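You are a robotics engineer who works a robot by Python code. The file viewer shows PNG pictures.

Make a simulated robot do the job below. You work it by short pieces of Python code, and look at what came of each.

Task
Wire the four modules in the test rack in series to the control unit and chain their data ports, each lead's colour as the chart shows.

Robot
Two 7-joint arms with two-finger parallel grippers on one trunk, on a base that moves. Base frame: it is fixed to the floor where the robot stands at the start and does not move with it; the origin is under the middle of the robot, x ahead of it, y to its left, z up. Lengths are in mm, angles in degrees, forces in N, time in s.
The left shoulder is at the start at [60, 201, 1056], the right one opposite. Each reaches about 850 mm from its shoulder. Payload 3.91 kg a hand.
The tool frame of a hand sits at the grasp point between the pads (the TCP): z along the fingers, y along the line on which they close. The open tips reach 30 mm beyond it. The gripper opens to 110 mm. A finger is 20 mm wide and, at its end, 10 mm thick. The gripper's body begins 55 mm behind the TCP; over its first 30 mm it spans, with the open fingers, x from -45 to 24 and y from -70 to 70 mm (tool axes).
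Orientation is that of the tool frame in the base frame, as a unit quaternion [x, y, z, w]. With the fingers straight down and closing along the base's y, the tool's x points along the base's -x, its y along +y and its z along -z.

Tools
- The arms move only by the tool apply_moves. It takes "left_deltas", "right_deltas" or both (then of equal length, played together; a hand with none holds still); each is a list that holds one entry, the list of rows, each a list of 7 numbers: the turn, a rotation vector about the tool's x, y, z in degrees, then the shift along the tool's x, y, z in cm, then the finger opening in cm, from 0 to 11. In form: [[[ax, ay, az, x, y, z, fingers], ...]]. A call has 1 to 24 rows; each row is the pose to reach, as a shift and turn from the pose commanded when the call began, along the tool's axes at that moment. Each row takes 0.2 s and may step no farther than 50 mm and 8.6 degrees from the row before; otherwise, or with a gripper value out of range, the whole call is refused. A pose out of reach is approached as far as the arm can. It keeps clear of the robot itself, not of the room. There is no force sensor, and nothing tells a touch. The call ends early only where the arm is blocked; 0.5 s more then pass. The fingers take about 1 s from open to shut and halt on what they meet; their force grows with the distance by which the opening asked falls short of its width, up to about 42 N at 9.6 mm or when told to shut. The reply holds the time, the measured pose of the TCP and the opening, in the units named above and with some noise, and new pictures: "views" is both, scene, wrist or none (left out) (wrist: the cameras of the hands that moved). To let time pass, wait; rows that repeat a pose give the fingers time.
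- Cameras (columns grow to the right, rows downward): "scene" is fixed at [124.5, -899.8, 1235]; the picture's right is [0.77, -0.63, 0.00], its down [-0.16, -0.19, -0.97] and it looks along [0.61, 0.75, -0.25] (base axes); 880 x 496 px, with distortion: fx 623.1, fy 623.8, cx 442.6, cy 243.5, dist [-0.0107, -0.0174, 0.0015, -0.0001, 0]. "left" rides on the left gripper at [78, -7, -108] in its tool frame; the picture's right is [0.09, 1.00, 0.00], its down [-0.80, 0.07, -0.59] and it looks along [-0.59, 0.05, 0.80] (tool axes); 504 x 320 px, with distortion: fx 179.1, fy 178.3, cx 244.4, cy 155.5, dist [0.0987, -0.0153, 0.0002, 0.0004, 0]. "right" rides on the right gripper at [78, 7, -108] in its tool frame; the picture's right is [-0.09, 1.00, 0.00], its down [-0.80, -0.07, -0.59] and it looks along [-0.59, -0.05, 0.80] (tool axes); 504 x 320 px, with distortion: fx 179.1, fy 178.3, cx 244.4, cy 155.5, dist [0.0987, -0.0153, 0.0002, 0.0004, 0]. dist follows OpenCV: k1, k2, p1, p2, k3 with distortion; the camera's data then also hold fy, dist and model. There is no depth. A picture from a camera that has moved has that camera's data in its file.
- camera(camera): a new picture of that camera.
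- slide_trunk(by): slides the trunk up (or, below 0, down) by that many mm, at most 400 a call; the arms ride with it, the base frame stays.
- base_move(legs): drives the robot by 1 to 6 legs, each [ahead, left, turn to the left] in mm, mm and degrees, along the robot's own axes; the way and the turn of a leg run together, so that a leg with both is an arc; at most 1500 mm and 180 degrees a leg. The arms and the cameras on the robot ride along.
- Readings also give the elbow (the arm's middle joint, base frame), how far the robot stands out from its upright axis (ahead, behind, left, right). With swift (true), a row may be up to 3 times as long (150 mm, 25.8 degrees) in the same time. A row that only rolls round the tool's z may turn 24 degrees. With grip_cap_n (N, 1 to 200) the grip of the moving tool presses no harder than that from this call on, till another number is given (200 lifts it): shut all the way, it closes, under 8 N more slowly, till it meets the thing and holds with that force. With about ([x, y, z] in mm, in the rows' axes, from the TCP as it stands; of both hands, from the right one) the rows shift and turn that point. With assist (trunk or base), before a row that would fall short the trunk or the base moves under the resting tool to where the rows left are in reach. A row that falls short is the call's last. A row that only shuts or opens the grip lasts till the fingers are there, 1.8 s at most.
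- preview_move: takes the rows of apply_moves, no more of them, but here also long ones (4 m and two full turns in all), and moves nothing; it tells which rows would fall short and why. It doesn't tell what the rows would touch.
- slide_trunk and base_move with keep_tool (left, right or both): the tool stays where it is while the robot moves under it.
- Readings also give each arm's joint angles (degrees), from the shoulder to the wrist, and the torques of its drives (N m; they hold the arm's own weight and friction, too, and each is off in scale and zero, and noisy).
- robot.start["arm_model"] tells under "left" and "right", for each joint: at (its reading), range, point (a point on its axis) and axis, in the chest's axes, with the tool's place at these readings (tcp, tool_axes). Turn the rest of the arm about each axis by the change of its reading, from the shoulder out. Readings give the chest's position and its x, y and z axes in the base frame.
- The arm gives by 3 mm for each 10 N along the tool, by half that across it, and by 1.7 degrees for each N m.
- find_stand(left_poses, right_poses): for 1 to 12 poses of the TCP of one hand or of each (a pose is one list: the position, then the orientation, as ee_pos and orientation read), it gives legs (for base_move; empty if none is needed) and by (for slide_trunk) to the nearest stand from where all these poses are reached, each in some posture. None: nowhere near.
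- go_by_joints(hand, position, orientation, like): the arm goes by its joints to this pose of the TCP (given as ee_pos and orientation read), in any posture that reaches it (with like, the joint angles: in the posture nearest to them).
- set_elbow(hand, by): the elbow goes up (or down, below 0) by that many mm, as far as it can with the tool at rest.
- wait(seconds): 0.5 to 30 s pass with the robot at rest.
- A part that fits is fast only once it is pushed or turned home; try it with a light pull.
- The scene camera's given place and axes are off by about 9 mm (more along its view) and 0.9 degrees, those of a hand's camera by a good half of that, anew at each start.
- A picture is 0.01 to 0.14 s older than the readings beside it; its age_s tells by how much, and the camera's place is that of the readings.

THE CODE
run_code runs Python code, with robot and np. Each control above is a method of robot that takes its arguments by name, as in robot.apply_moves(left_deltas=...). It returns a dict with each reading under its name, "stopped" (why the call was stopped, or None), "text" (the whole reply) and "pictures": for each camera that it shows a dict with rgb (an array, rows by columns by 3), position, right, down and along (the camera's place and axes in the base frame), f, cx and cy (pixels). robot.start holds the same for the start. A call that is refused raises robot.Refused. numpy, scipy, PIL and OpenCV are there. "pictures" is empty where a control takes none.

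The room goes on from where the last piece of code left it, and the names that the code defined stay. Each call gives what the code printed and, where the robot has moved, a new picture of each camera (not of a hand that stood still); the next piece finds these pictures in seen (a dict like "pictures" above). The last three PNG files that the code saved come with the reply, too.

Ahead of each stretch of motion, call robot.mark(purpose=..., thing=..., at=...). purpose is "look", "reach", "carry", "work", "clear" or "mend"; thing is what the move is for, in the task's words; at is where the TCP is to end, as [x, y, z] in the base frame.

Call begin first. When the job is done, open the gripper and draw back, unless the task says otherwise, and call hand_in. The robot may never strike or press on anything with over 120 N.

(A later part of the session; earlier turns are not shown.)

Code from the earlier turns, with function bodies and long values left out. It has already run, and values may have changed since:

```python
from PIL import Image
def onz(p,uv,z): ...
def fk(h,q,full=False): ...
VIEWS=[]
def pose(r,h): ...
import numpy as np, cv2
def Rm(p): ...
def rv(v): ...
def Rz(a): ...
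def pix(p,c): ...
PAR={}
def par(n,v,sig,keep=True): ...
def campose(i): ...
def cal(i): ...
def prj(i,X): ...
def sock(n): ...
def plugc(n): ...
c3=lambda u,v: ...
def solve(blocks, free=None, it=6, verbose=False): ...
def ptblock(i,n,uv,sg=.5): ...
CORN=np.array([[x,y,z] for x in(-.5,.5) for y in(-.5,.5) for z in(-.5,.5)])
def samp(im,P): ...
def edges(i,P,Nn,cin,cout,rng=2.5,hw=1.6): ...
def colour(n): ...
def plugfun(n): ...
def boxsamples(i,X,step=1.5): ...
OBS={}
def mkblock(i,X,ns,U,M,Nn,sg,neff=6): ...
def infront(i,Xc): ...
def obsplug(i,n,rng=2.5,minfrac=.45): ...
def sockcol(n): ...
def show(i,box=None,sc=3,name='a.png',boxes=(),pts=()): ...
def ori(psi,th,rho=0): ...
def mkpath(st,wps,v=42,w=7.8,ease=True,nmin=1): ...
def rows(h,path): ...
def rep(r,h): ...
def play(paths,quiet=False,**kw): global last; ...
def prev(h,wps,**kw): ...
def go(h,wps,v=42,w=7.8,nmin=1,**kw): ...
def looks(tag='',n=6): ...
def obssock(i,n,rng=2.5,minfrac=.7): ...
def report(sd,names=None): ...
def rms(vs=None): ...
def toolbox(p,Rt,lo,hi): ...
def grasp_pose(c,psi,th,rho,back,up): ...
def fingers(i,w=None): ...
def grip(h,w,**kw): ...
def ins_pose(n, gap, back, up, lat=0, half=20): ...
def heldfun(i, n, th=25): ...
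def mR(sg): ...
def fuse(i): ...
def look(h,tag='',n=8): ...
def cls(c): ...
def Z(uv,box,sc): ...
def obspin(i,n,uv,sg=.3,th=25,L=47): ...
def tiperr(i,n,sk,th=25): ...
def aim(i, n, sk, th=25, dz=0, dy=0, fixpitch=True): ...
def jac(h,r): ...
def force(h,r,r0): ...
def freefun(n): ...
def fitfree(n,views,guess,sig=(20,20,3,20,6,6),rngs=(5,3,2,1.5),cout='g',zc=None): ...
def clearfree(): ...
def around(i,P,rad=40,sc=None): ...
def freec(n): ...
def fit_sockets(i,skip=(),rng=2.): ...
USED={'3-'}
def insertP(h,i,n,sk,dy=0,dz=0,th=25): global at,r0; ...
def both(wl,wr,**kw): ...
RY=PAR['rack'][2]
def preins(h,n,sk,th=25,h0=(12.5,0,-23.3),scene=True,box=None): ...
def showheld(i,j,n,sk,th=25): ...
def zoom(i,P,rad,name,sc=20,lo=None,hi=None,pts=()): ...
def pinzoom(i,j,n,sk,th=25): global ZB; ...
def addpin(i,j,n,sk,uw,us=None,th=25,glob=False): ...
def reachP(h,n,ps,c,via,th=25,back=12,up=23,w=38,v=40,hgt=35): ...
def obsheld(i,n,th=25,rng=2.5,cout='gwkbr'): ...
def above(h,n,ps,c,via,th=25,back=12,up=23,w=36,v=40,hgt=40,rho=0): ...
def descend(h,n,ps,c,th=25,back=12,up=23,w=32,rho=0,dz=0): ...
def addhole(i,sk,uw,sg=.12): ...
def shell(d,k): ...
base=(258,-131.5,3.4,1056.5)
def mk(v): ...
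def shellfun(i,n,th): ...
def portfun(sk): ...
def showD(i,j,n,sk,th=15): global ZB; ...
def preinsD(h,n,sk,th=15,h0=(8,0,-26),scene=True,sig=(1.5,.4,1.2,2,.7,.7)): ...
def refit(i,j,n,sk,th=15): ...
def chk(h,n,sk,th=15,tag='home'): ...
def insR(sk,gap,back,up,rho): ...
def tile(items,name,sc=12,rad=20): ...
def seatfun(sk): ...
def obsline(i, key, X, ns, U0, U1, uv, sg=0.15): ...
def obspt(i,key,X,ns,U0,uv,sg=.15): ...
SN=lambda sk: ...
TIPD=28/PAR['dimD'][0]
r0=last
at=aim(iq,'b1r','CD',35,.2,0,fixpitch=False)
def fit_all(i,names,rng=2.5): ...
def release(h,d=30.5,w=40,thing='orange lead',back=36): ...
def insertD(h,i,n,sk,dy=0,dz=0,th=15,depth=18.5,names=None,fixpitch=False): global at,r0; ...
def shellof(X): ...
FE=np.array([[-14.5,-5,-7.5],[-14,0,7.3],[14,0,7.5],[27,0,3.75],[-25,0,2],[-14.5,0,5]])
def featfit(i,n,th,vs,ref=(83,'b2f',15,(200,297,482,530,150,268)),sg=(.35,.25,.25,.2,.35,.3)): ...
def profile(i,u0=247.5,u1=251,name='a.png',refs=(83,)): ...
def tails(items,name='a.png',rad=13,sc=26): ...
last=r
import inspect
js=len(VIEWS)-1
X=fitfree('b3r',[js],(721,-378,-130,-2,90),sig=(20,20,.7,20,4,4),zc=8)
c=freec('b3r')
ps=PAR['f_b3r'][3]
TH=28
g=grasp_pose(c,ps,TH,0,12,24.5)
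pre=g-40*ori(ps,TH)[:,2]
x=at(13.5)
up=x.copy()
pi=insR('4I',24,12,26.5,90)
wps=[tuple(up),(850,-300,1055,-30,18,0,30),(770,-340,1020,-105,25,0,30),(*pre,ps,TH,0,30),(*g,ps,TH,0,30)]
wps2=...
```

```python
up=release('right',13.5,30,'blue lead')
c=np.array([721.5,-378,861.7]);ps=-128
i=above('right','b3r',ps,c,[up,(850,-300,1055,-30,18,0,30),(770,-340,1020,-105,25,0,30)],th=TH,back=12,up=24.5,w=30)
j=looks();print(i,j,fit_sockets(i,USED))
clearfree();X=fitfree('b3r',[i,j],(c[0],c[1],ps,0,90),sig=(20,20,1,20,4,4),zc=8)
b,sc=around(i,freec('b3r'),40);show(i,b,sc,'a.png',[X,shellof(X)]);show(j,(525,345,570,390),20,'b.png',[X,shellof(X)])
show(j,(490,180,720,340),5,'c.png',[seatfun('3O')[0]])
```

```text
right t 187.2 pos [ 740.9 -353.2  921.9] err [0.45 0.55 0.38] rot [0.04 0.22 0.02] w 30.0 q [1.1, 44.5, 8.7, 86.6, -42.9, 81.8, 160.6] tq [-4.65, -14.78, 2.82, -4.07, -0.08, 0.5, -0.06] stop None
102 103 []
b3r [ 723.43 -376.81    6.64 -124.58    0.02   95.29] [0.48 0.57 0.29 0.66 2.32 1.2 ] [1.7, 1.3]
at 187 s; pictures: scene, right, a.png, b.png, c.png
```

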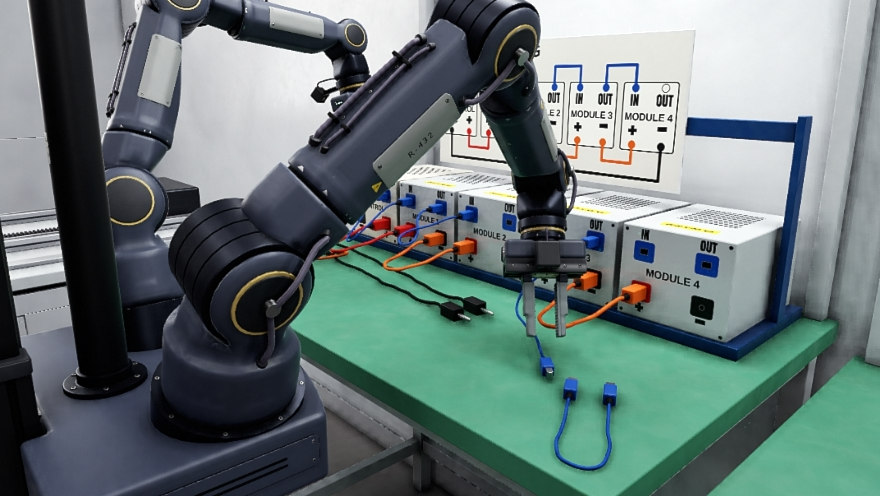

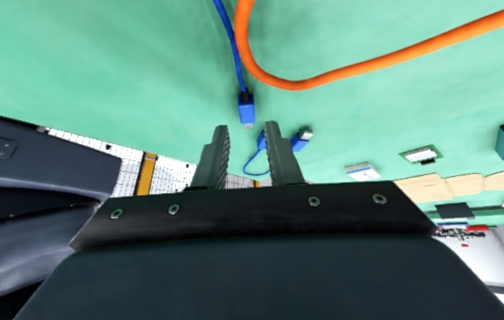

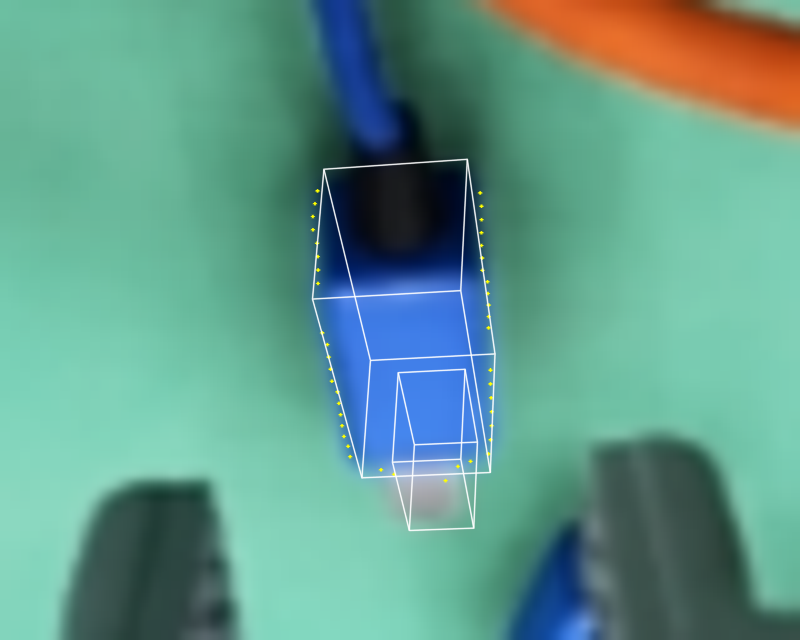

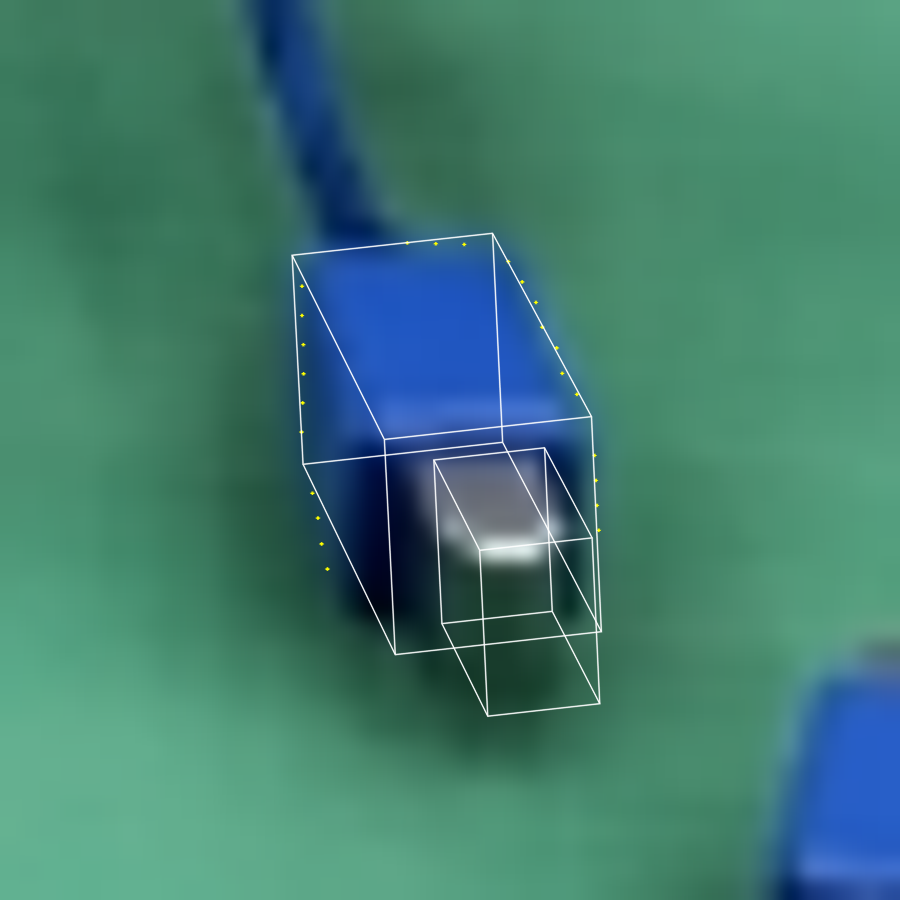

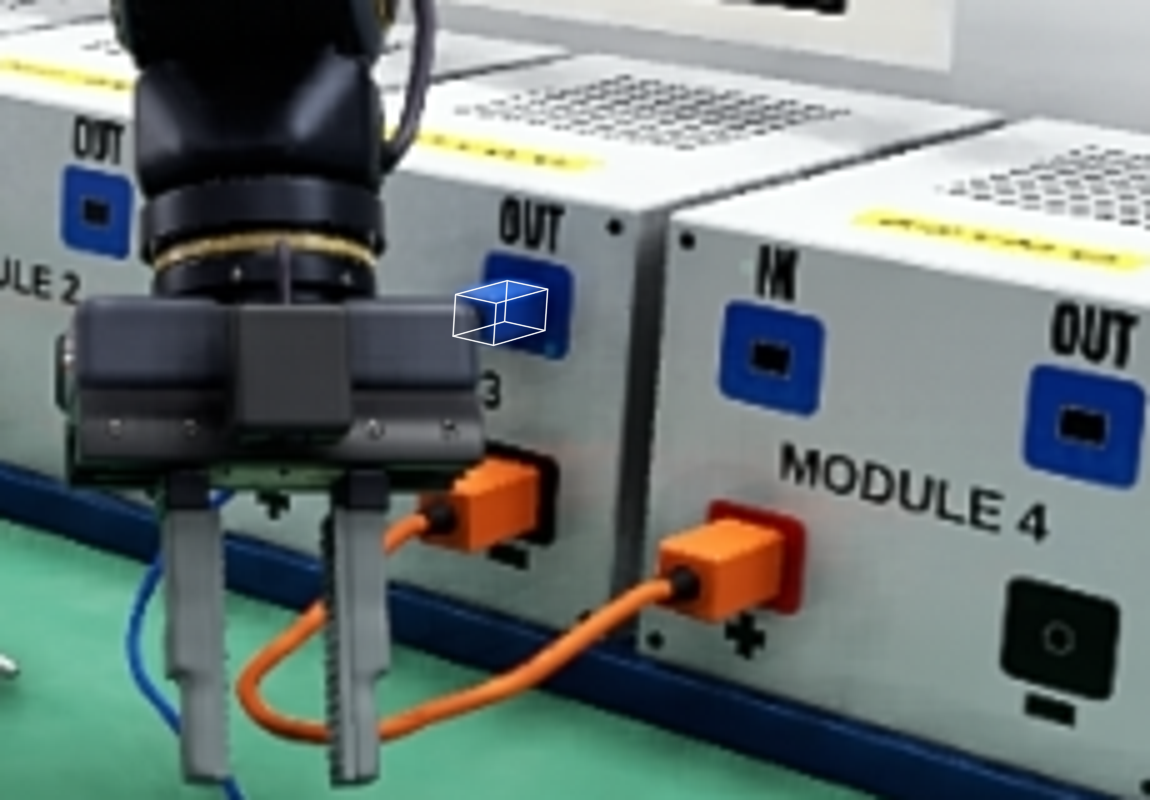

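```python
c=np.array([723.0,-377.2,861.6]);ps=-127
descend('right','b3r',ps,c,th=TH,back=12,up=24.5,w=30)
i=look('right','grasp b3r');j=looks();VIEWS[j]['hand']=i
par('h_b3r',[12,0,-26,0,0,90],[1.5,.4,1.2,2,.7,.7],keep=False)
for it in range(3):
    obsheld(i,'b3r',TH,3 if it<2 else 1.5,cout='gw');obsheld(j,'b3r',TH,1.5,cout='gw')
    sd=solve([b for k,b in OBS.items() if k[0] in(i,j)],free=['v%d'%i,'h_b3r'],it=4)
report(sd,['h_b3r','v%d'%i]);rms([i,j])
X=heldfun(i,'b3r',TH)[0];show(i,(200,90,310,190),8,'a.png',[X,shellof(X)]);show(j,(525,345,570,390),20,'b.png',[X,shellof(X)]);show(j,(525,345,570,390),20,'c.png')
```

```text
right t 188.2 pos [ 729.7 -368.8  888.1] err [-0.52 -1.14  2.  ] rot [-0.08 -0.09  0.06] w 30.0 q [3.6, 46.2, 8.0, 90.6, -46.0, 76.1, 162.0] tq [-4.7, -14.44, 2.48, -3.85, -0.13, 0.52, -0.02] stop None
right t 189.0 pos [ 730.1 -368.7  887.6] err [-0.12 -1.04  1.5 ] rot [-0.21  0.09 -0.07] w 14.9 q [3.5, 46.3, 8.0, 90.5, -46.0, 76.1, 162.0] tq [-4.67, -14.81, 2.51, -4.05, -0.11, 0.59, -0.03] stop None
v104 [ 0.26 -0.45 -0.19 -0.   -0.    0.  ] [0.46 0.45 0.54 0.06 0.06 0.06]
h_b3r [ 11.52  -0.53 -27.29  -1.01   0.61  89.82] [0.72 0.14 0.37 1.44 0.5  0.62]
{(104, 'hb3r'): 1.6, (105, 'hb3r'): 3.3}
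at 189 s; pictures: scene, right, a.png, b.png, c.png
```

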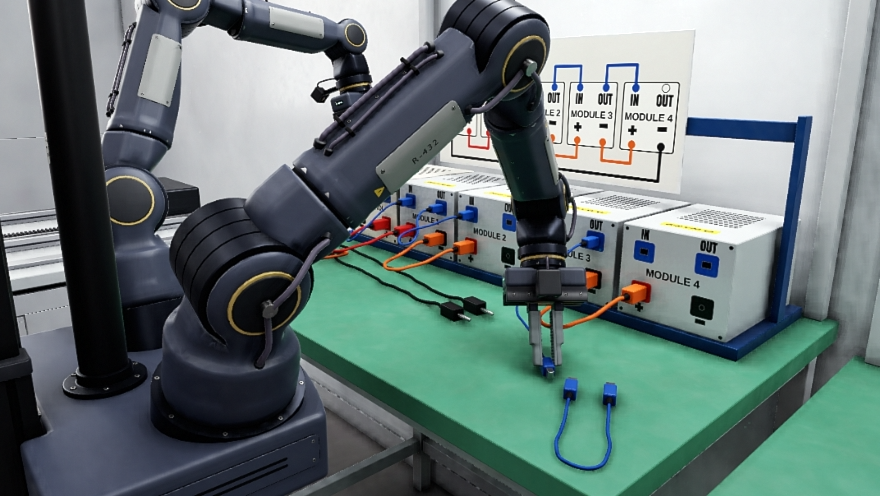

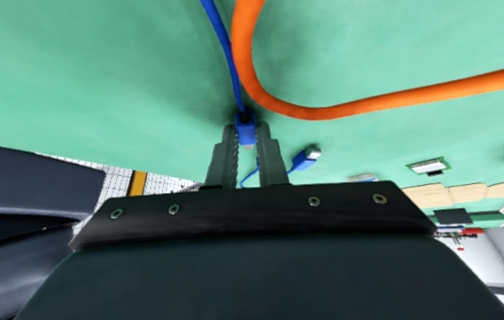

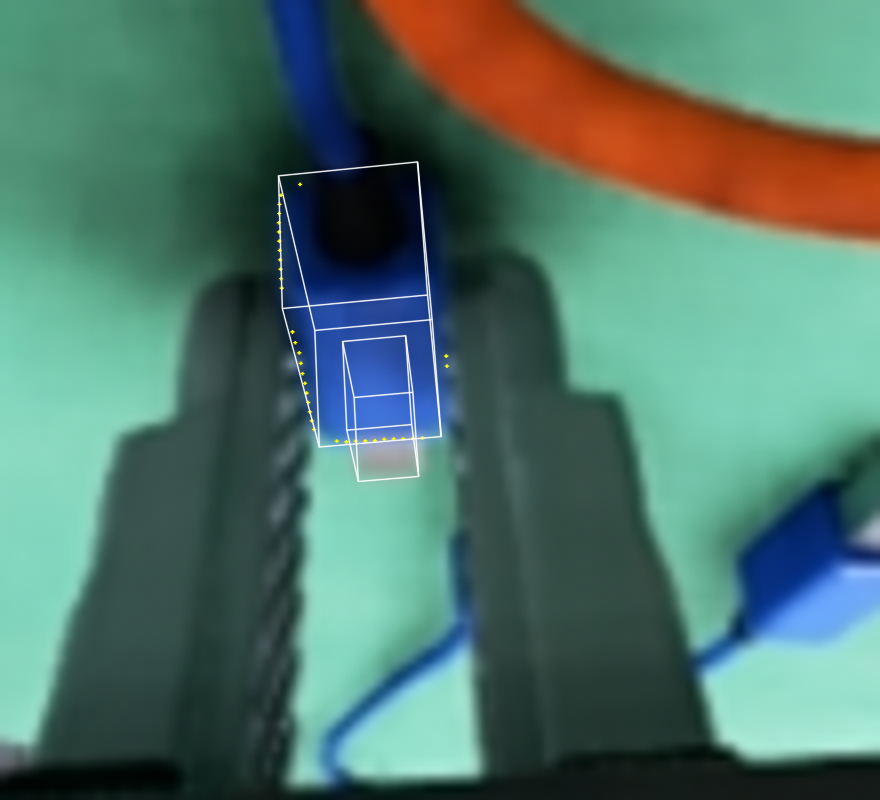

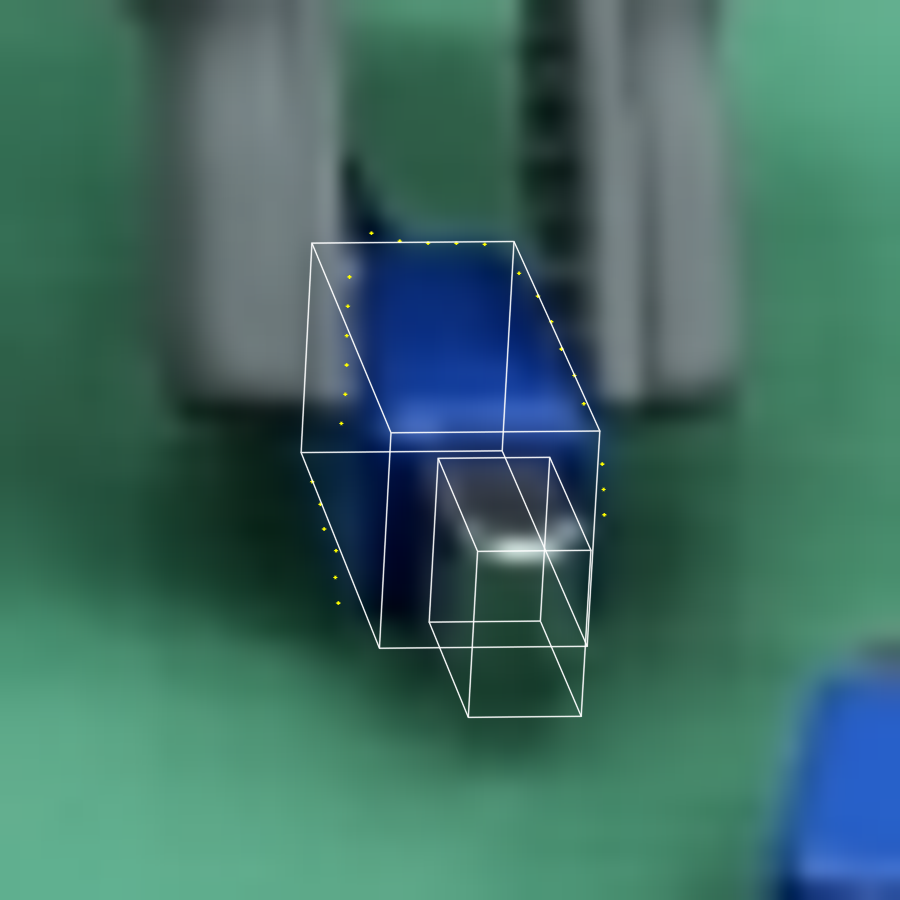

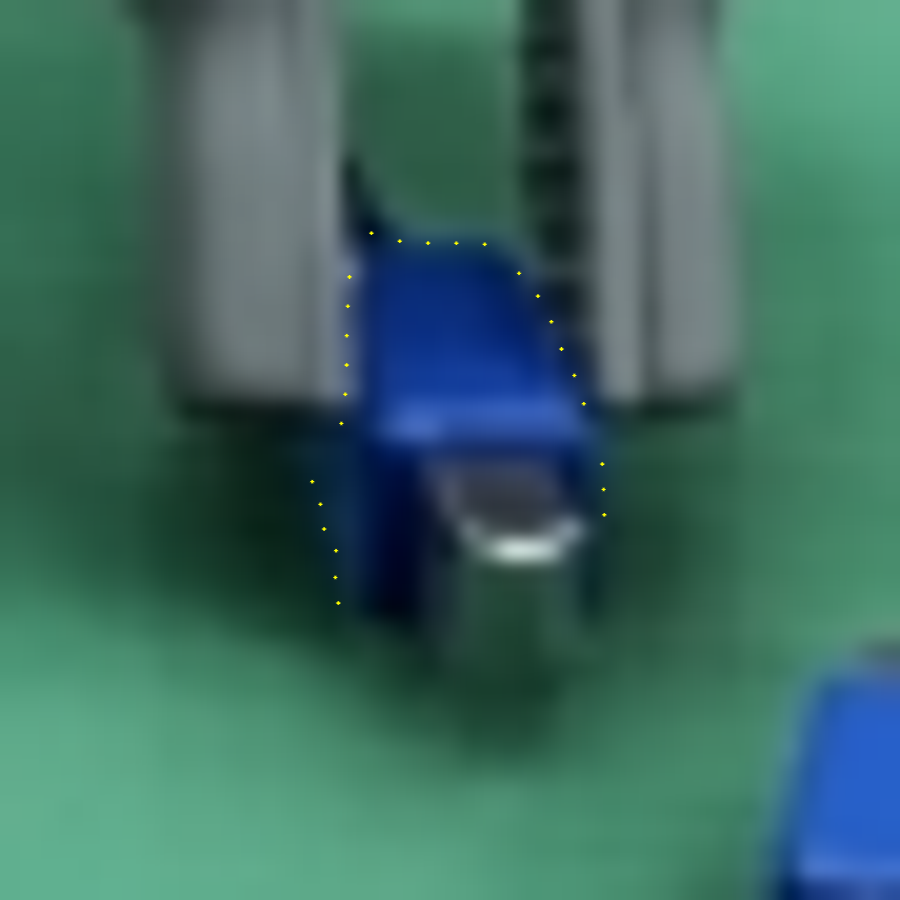

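```python
pi=insR('4I',23,11.7,27,90)
robot.mark(purpose='carry',thing='blue lead',at=[float(x) for x in pi])
wps=[(735,-372,935,-118,TH,0,0),(765,-400,985,-60,TH,35,0),(835,-397,988,-8,TH,82,0),(*pi,RY,TH,90,0)]
go('right',wps,v=40)
hb=PAR['h_b3r'].copy()
i=look('right','pre 4I',12);j=looks(n=12);VIEWS[j]['hand']=i;print(i,j,fit_sockets(i,USED|{'4I'},3))
par('h_b3r',[11.7,-.1,-27,0,0,90],[1.0,.3,.6,1.5,.7,.7],keep=False)
for it in range(3):
    obsheld(i,'b3r',TH,3 if it<2 else 1.5,cout='gw')
    sd=solve([b for k,b in OBS.items() if k[0] in(i,j)],free=['v%d'%i,'h_b3r'],it=4)
report(sd,['h_b3r','v%d'%i]);rms([i,j]);tiperr(i,'b3r','4I',TH)
show(i,(200,90,310,190),8,'a.png',[heldfun(i,'b3r',TH)[0]]);showD(i,j,'b3r','4I',TH)
```

```text
right t 194.2 pos [ 904.  -391.7  982.4] err [-1.07 -0.22  0.19] rot [-0.18 -0.05 -0.07] w 14.9 q [50.5, 63.5, 41.8, 62.8, -140.8, -66.9, 152.5] tq [-4.78, -18.13, 5.77, -2.23, 0.63, -0.44, -0.02] stop None
106 107 ['3I']
h_b3r [ 11.56  -0.21 -26.74   0.11  -0.09  89.84] [0.66 0.14 0.49 1.45 0.51 0.65]
v106 [-1.16  0.74  1.13  0.04 -0.01  0.05] [0.35 0.54 0.26 0.06 0.06 0.06]
{(106, '3I'): 0.9, (106, 'hb3r'): 2.5}
tip [-11.54  -0.03   1.44] front [-25.04  -0.03   1.45] yaw -0.03 pitch -0.04
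at 194 s; pictures: scene, right, a.png, b.png, c.png
```

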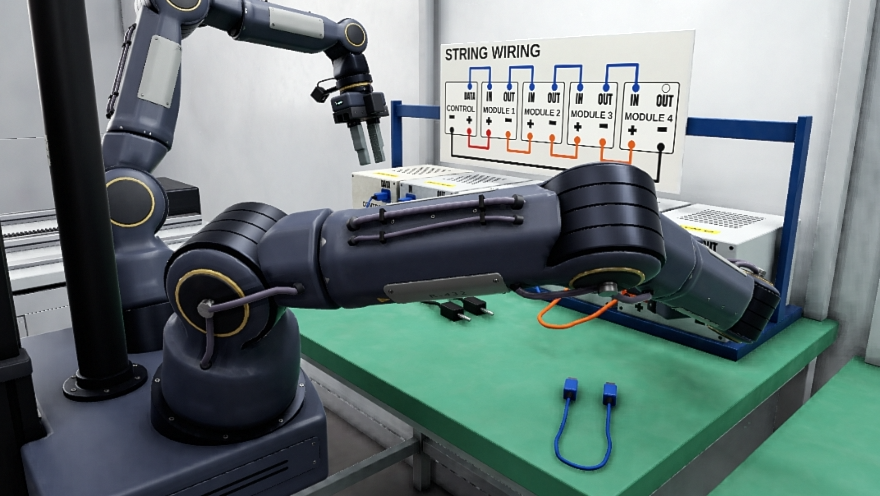

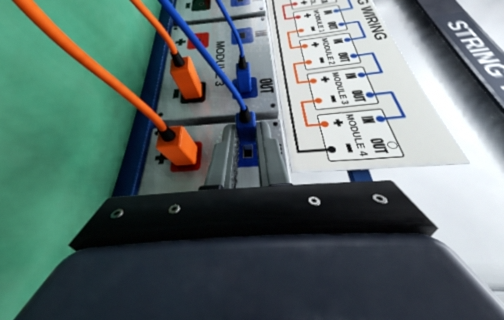

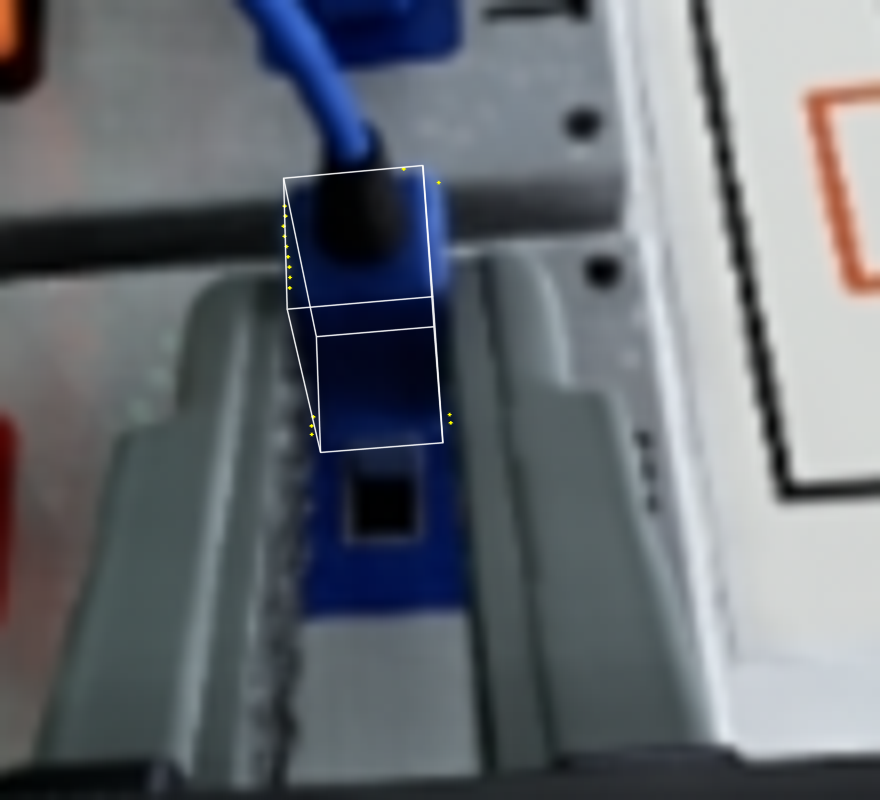

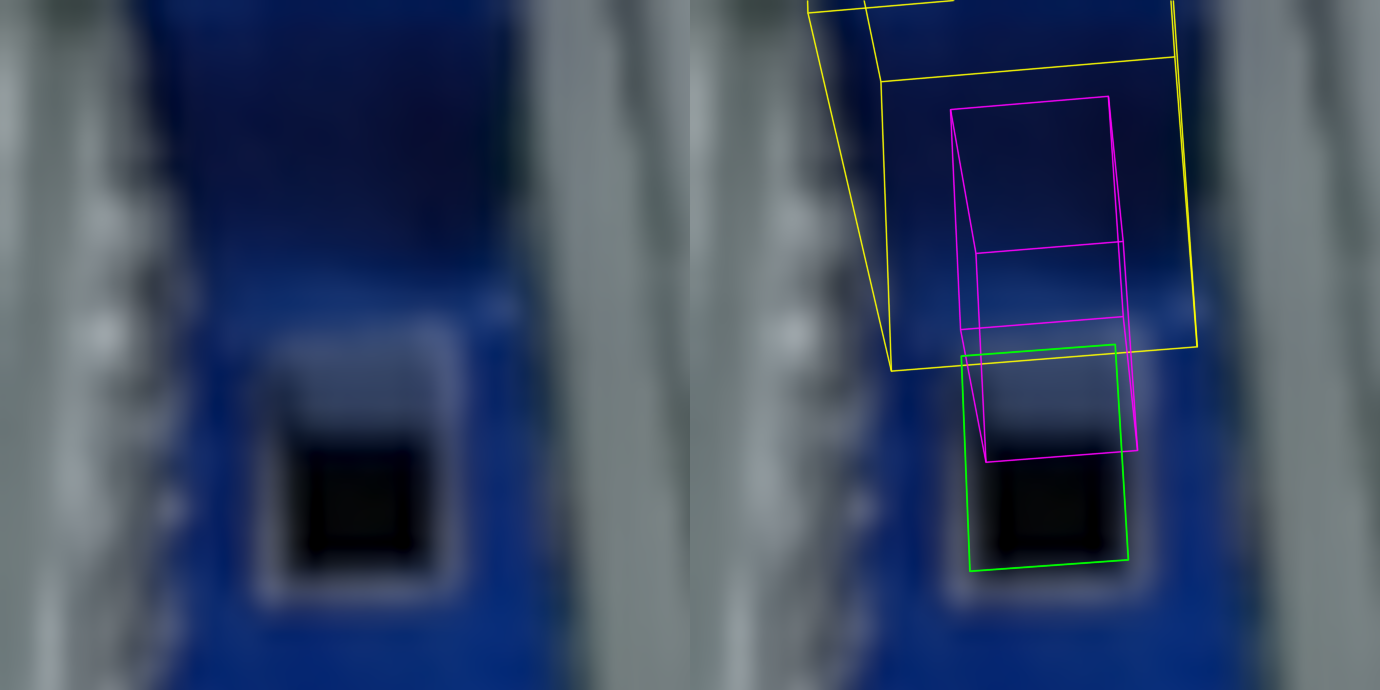

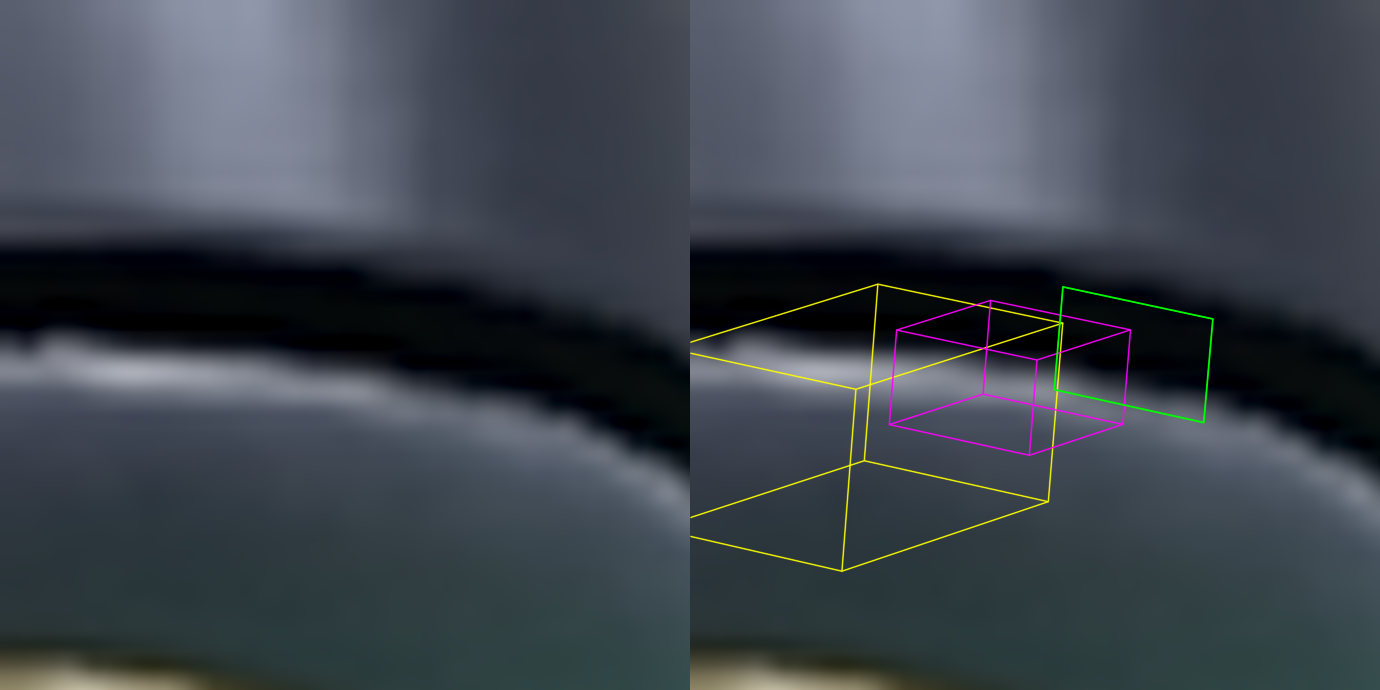

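```python
print(last['right_elbow'], [np.round(Rz(base[2])@p+[base[0],base[1],base[3]]) for p in fk('right',np.array(last['right_joint angles']),True)[2]] if 'right_joint angles' in last else list(last))
print(ZB)
def lv(k,box,sc,lo=None,hi=None):
    a=VIEWS[k]['f32'][box[1]:box[3],box[0]:box[2]];a=cv2.resize(a,None,fx=sc,fy=sc,interpolation=cv2.INTER_CUBIC)
    hi=hi or np.percentile(a,97);return (np.clip(a/hi,0,1)**.7*255).astype(np.uint8)
bx=(230,100,266,165)
out=[]
for k in(104,106):
    I=lv(k,bx,16);X=heldfun(k,'b3r',TH)[0]
    for F,col in((X,(255,255,0)),(shellof(X),(255,0,255))):
        pc=prj(k,F(CORN))
        for p in pc: cv2.circle(I,tuple(np.round(((p-bx[:2]+.5)*16-.5)*16).astype(int)),40,col,-1,cv2.LINE_AA,4)
    out.append(I)
Image.fromarray(np.hstack(out)).save('a.png');print(PAR['dimD'],FE,TIPD)
```

```text
[541.7, -590.4, 1115.8] [array([ 326., -274.,  906.]), array([ 329., -329., 1057.]), array([ 392., -406., 1075.]), array([ 537., -588., 1119.]), array([ 628., -585., 1076.]), array([ 820., -578.,  987.]), array([ 848., -514.,  987.])]
[(230, 128, 265, 163), (622, 234, 657, 269)]
[29.   15.78 14.03] [[-14.5   -5.    -7.5 ]
 [-14.     0.     7.3 ]
 [ 14.     0.     7.5 ]
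 [ 27.     0.     3.75]
 [-25.     0.     2.  ]
 [-14.5    0.     5.  ]] 0.9656079405621509
at 194 s; pictures: a.png
```

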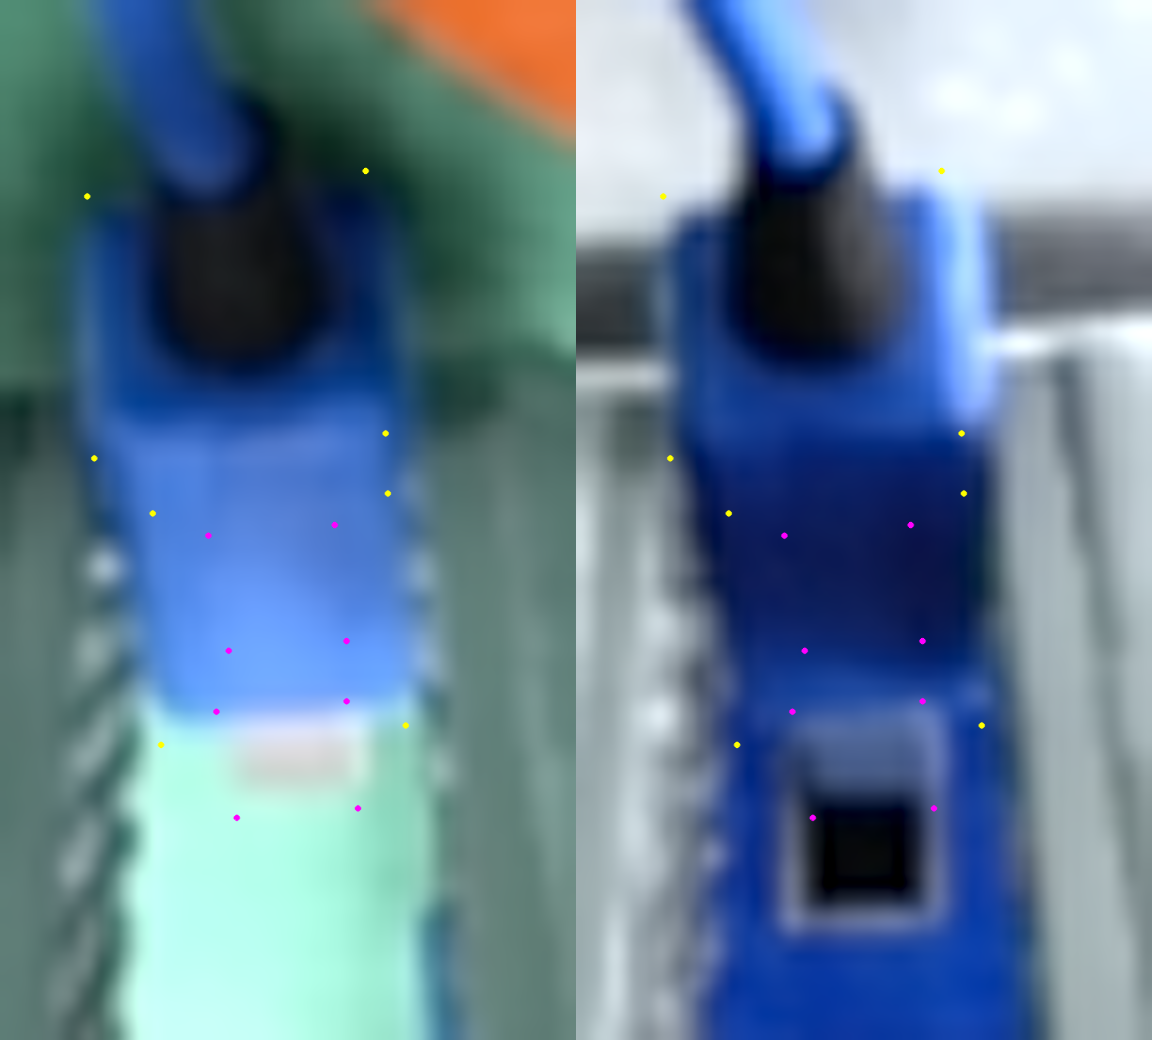

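```python
n='b3r';sk='4I'
for k in list(OBS):
    if k[1]=='hb3r': OBS.pop(k)
par('h_b3r',[11.7,-.1,-27,0,0,0],[1.0,.3,1,1.5,.7,.7],keep=False)
FE0=FE.copy()
def featR(i,vs,sg=(.35,.25,.25,.25,.5,.35)):
    Xr,_=heldfun(83,'b2f',15);d=PAR['dimD']
    bias=np.array([Z((0,v),(200,90),8)[1] for v in (200,297,482,530,150,268)])-prj(83,Xr(FE/d))[:,1]
    F2=FE.copy();F2[3,2]=6
    X,ns=heldfun(i,n,TH);m=np.array([Z((0,v),(230,100),16)[1] for v in vs])-bias
    OBS[(i,'feat')]=(lambda:((prj(i,X(F2/PAR['dimD']))[:,1]-m)/sg),list(dict.fromkeys(ns+['cam_right','v%d'%i])),3.,1.);return bias
print(featR(104,(203,425,712,793,195,377)));featR(106,(203,434,712,795,178,367))
X4,ns4=heldfun(104,n,TH)
OBS[(104,'tab')]=(lambda:np.array([(X4(np.zeros((1,3)))[0,2]-PAR['table'][0]-7.1)/.4]),ns4+['table'],3.,1.)
OBS[(104,'shu')]=(lambda:(prj(104,X4(np.array([[25,0,6]])/PAR['dimD']))[:,0]-Z((300,770),(230,100),16)[0])/.15,ns4+['cam_right'],3.,1.)
# port: lateral centre and near edge of the hole
uc=Z((358.5,575),ZB[0],20)
Pp=portfun(sk)
OBS[(106,'port')]=(lambda:(prj(106,Pp(np.array([[0,-.5,0]])))[0]-uc)/np.array([.12,.3]),['rack','sock','table','s4I','cam_right','v106'],3.,1.)
for it in range(2):
    for k in(104,106): obsheld(k,n,TH,1.5,cout='gw')
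    obsheld(105,n,TH,1.5,cout='g')
    sd=solve([b for k,b in OBS.items() if k[0] in(104,105,106)],free=['v104','v106','h_b3r'],it=4)
report(sd,['h_b3r','v104','v106']);rms([104,105,106]);tiperr(106,n,sk,TH)
print(OBS[(104,'feat')][0](),OBS[(106,'feat')][0](),OBS[(106,'port')][0](),OBS[(104,'shu')][0](),OBS[(104,'tab')][0]())
showD(106,107,n,sk,TH)
```

```text
[ 1.27  0.08 -0.25  0.07 -2.29 -1.05]
v104 [-0.23  0.42 -0.28  0.   -0.   -0.  ] [0.42 0.43 0.41 0.06 0.06 0.06]
h_b3r [ 10.94   0.43 -26.9   -0.51  -0.64   0.15] [0.44 0.08 0.29 0.3  0.25 0.58]
v106 [-1.05  1.16  1.14  0.04 -0.01  0.03] [0.33 0.37 0.13 0.04 0.06 0.05]
{(106, '3I'): 0.8, (104, 'feat'): 2.1, (106, 'feat'): 1.0, (104, 'tab'): 0.6, (104, 'shu'): 0.6, (106, 'port'): 0.5, (104, 'hb3r'): 1.5, (106, 'hb3r'): 1.5, (105, 'hb3r'): 3.4}
tip [-12.02   0.82   1.83] front [-25.52   0.69   1.97] yaw 0.58 pitch -0.59
[ 0.76  2.42 -0.32  0.58 -4.34 -1.11] [ 0.76  0.17 -0.32  0.08 -2.21  0.67] [ 0.02 -0.71] [-0.57] [0.57]
at 194 s; pictures: b.png, c.png
```

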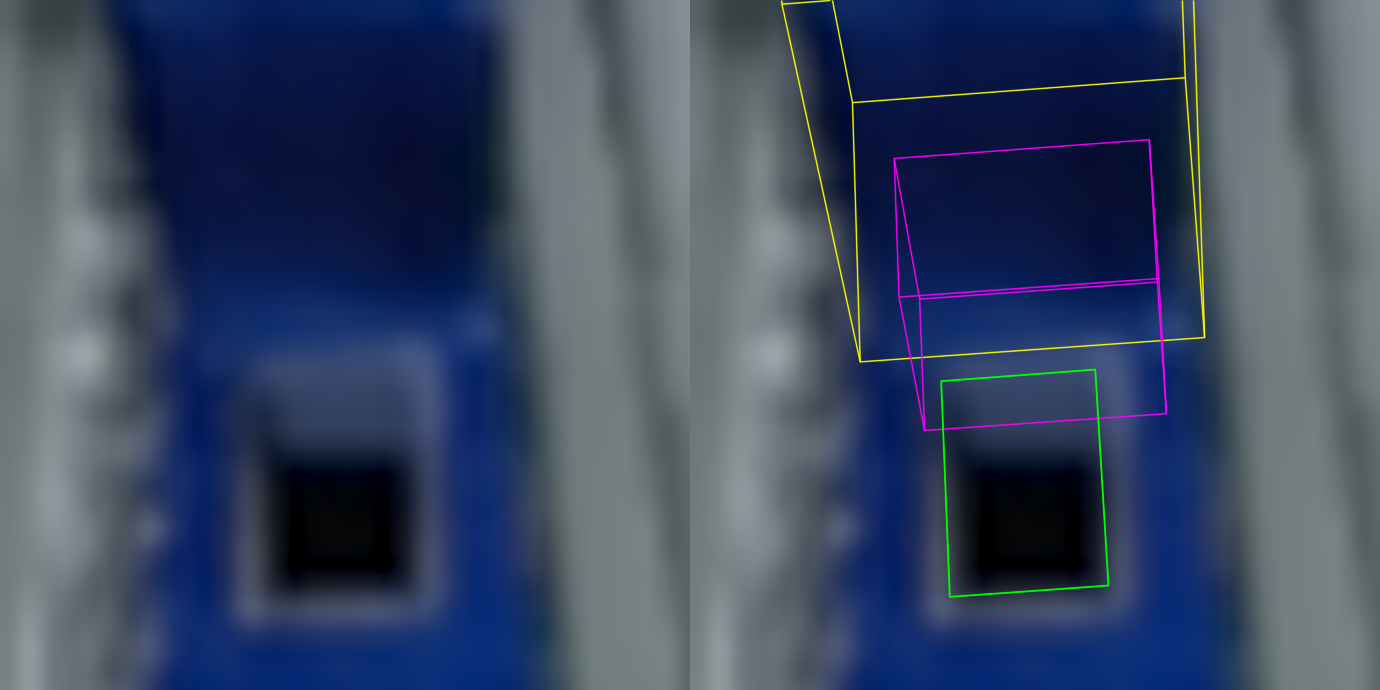

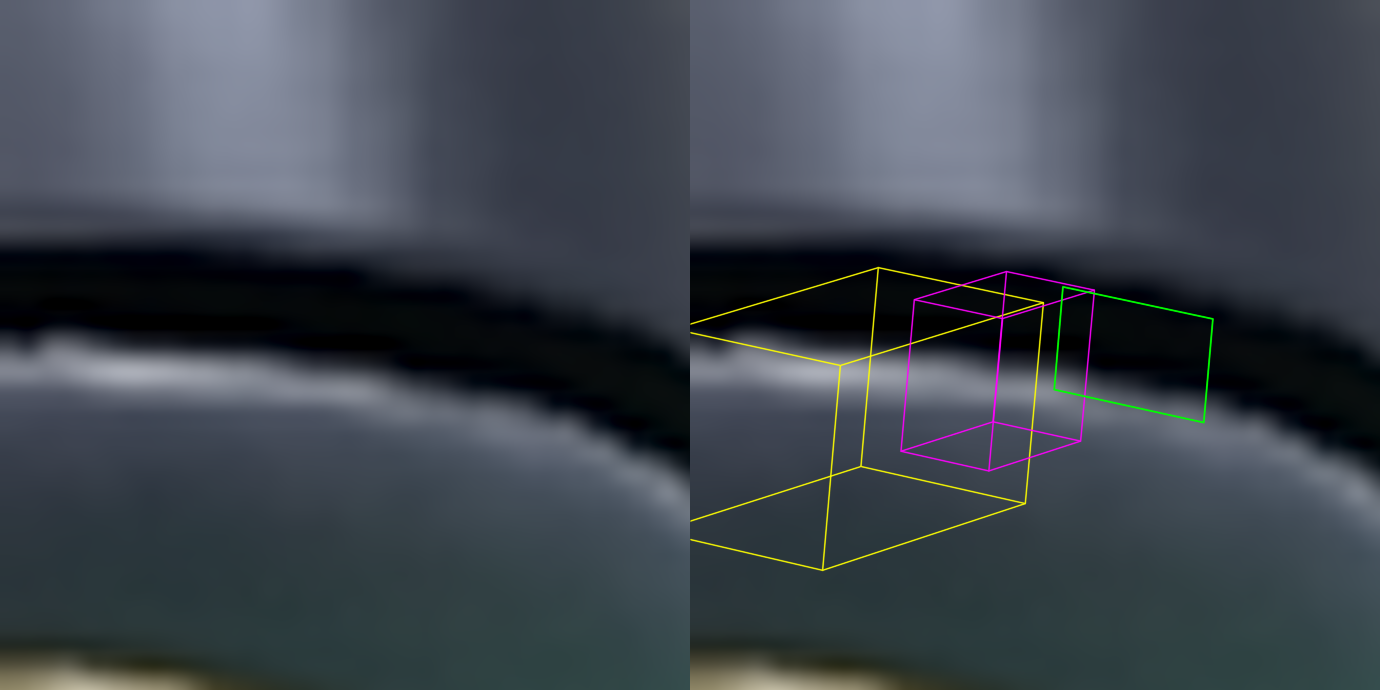

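```python
insertD('right',106,'b3r','4I',dy=0.1,dz=0.1,th=TH)
```

```text
tip [-12.02   0.82   1.83] front [-25.52   0.69   1.97] yaw 0.58 pitch -0.59
F entry [14.97 -1.2  -0.71]
BLOCKED AT ENTRY
at 195 s; pictures: scene, right
```

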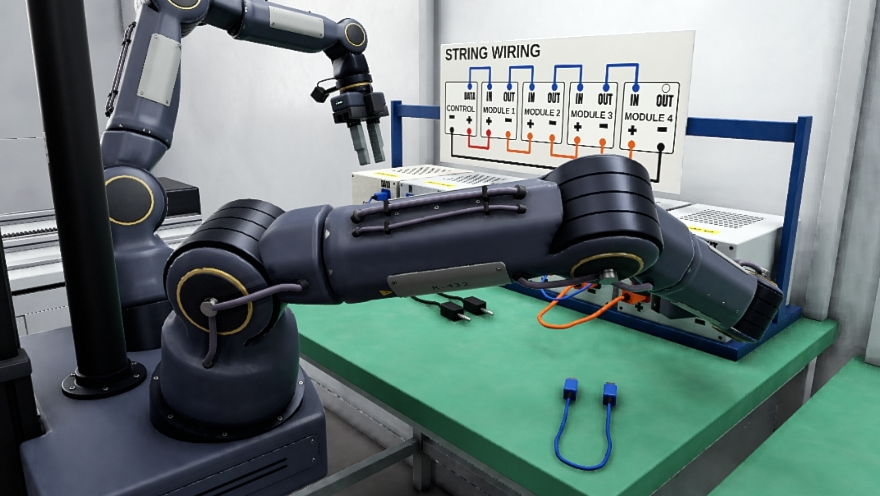

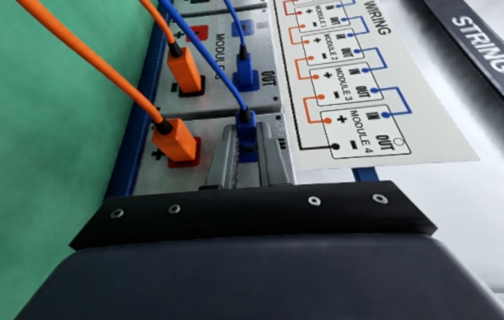

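```python
rep(last,'right');rep(r0,'right');print(np.array(last['right_joint torques'])-np.array(r0['right_joint torques']),np.array(last['right_joint angles'])-np.array(r0['right_joint angles']))
k=look('right','entry 4I',12);print(k,fit_sockets(k,USED|{'4I'},3));obsheld(k,n,TH,2,cout='gw');rms([k]);tiperr(k,n,sk,TH)
print(VIEWS[k]['tcp']-VIEWS[k]['cmd'][:3],VIEWS[106]['tcp']-VIEWS[106]['cmd'][:3],PAR['v%d'%k])
out=[]
bx=(230,100,266,175)
for kk in(106,k):
    I=lv(kk,bx,14);X=heldfun(kk,'b3r',TH)[0]
    for F,col in((X,(255,255,0)),(portfun(sk),(0,255,0))):
        pc=prj(kk,F(CORN))
        for p in pc: cv2.circle(I,tuple(np.round(((p-bx[:2]+.5)*14-.5)*16).astype(int)),40,col,-1,cv2.LINE_AA,4)
    out.append(I)
Image.fromarray(np.hstack(out)).save('a.png')
```

```text
right t 195.4 pos [ 916.1 -390.5  979.7] err [-4.71  0.16 -0.78] rot [-0.03  0.25  1.15] w 14.9 q [46.7, 64.3, 36.5, 58.4, -137.2, -69.8, 152.3] tq [-6.3, -19.15, 6.71, -6.0, 1.59, 2.12, 0.0] stop None
right t 194.2 pos [ 904.  -391.7  982.4] err [-16.81  -1.04   1.92] rot [-0.18 -0.04  0.5 ] w 14.9 q [50.5, 63.5, 41.8, 62.8, -140.8, -66.9, 152.5] tq [-4.78, -18.13, 5.77, -2.23, 0.63, -0.44, -0.02] stop None
[-1.52 -1.02  0.94 -3.77  0.96  2.56  0.02] [-3.8  0.8 -5.3 -4.4  3.6 -2.9 -0.2]
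108 ['3I']
{(108, '3I'): 1.0, (108, 'hb3r'): 2.0}
tip [-0.57  0.71 -0.68] front [-14.07   0.47  -0.49] yaw 1.03 pitch -0.84
[-5.14 -0.17 -0.22] [-0.21 -0.64  0.59] [-0.19  0.31  1.27  0.05 -0.01  0.  ]
at 195 s; pictures: a.png
```

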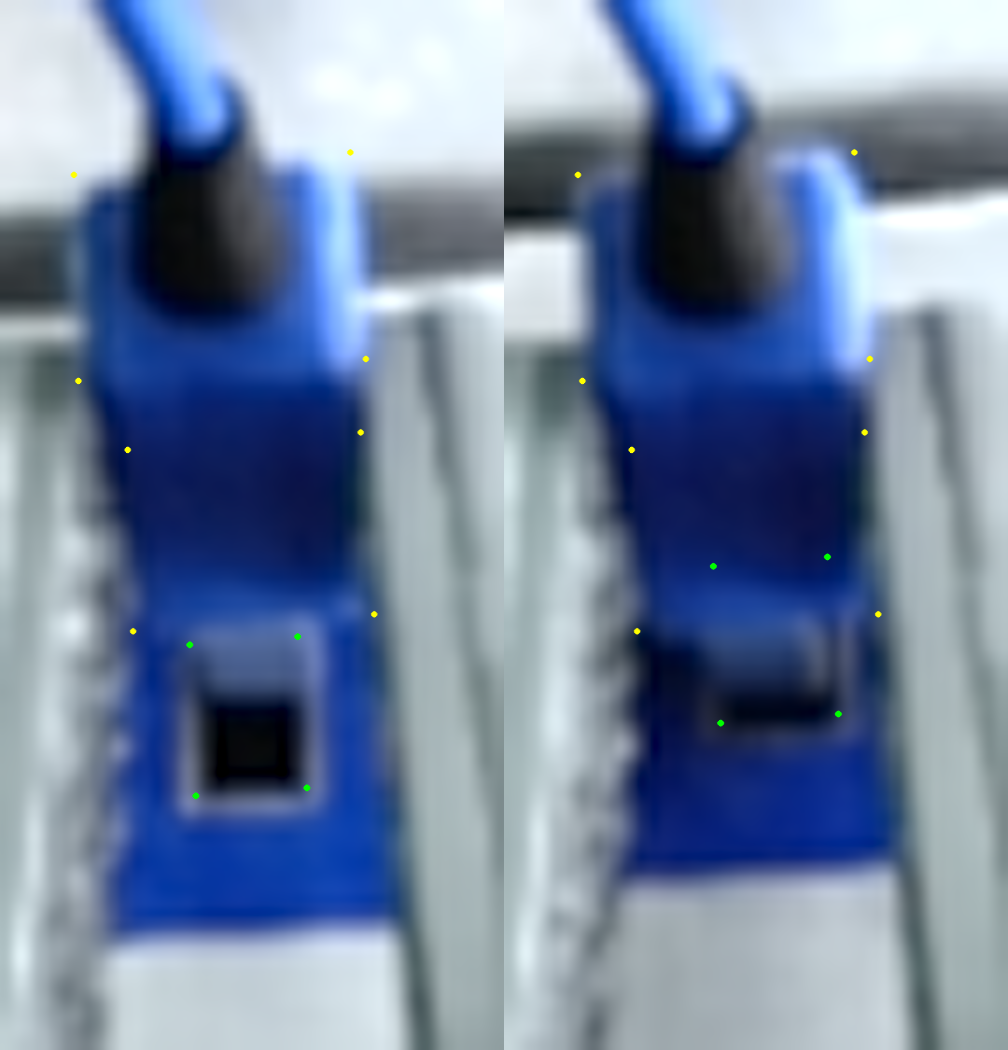

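```python
at0=at
def shifted(f,dy,dz):
    def g(d):
        x=f(d);x[:3]+=Rz(RY)@np.array([0,dy,dz]);return x
    return g
at=shifted(at0,-0.9,0.6)
robot.mark(purpose='mend',thing='blue lead',at=[float(x) for x in at(-1.5)[:3]])
play({'right':[at(-0.5),at(-1.5)]})
print(force('right',last,r0))
k2=look('right','near 4I',12);print(k2,fit_sockets(k2,USED|{'4I'},3));obsheld(k2,n,TH,2,cout='gw');rms([k2]);tiperr(k2,n,sk,TH)
print(VIEWS[k2]['tcp']-VIEWS[k2]['cmd'][:3],PAR['v%d'%k2])
def cmpR(ks,bx=(232,132,264,168),sc=18):
    out=[]
    for kk in ks:
        I=lv(kk,bx,sc);X=heldfun(kk,n,TH)[0]
        for F,col in((X,(255,255,0)),(portfun(sk),(0,255,0))):
            pc=prj(kk,F(CORN))
            for p in pc: cv2.circle(I,tuple(np.round(((p-bx[:2]+.5)*sc-.5)*16).astype(int)),40,col,-1,cv2.LINE_AA,4)
        out.append(I)
    Image.fromarray(np.hstack(out)).save('a.png')
cmpR([k,k2])
```

```text
right t 195.9 pos [ 915.6 -390.3  979.8] err [ 0.21  1.66 -1.28] rot [-0.06  0.1   0.64] w 14.9 q [47.1, 63.9, 36.6, 59.6, -136.7, -69.0, 151.7] tq [-4.31, -19.36, 6.04, -4.3, 1.06, 0.35, -0.05] stop None
[ 4.04 -2.49  0.55]
109 ['3I']
{(109, '3I'): 1.1, (109, 'hb3r'): 2.1}
tip [-0.9   1.24 -0.47] front [-14.4    1.11  -0.3 ] yaw 0.52 pitch -0.73
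[-0.11  1.8  -1.14] [-0.44  0.46  1.75  0.07 -0.01  0.01]
at 196 s; pictures: scene, a.png
```

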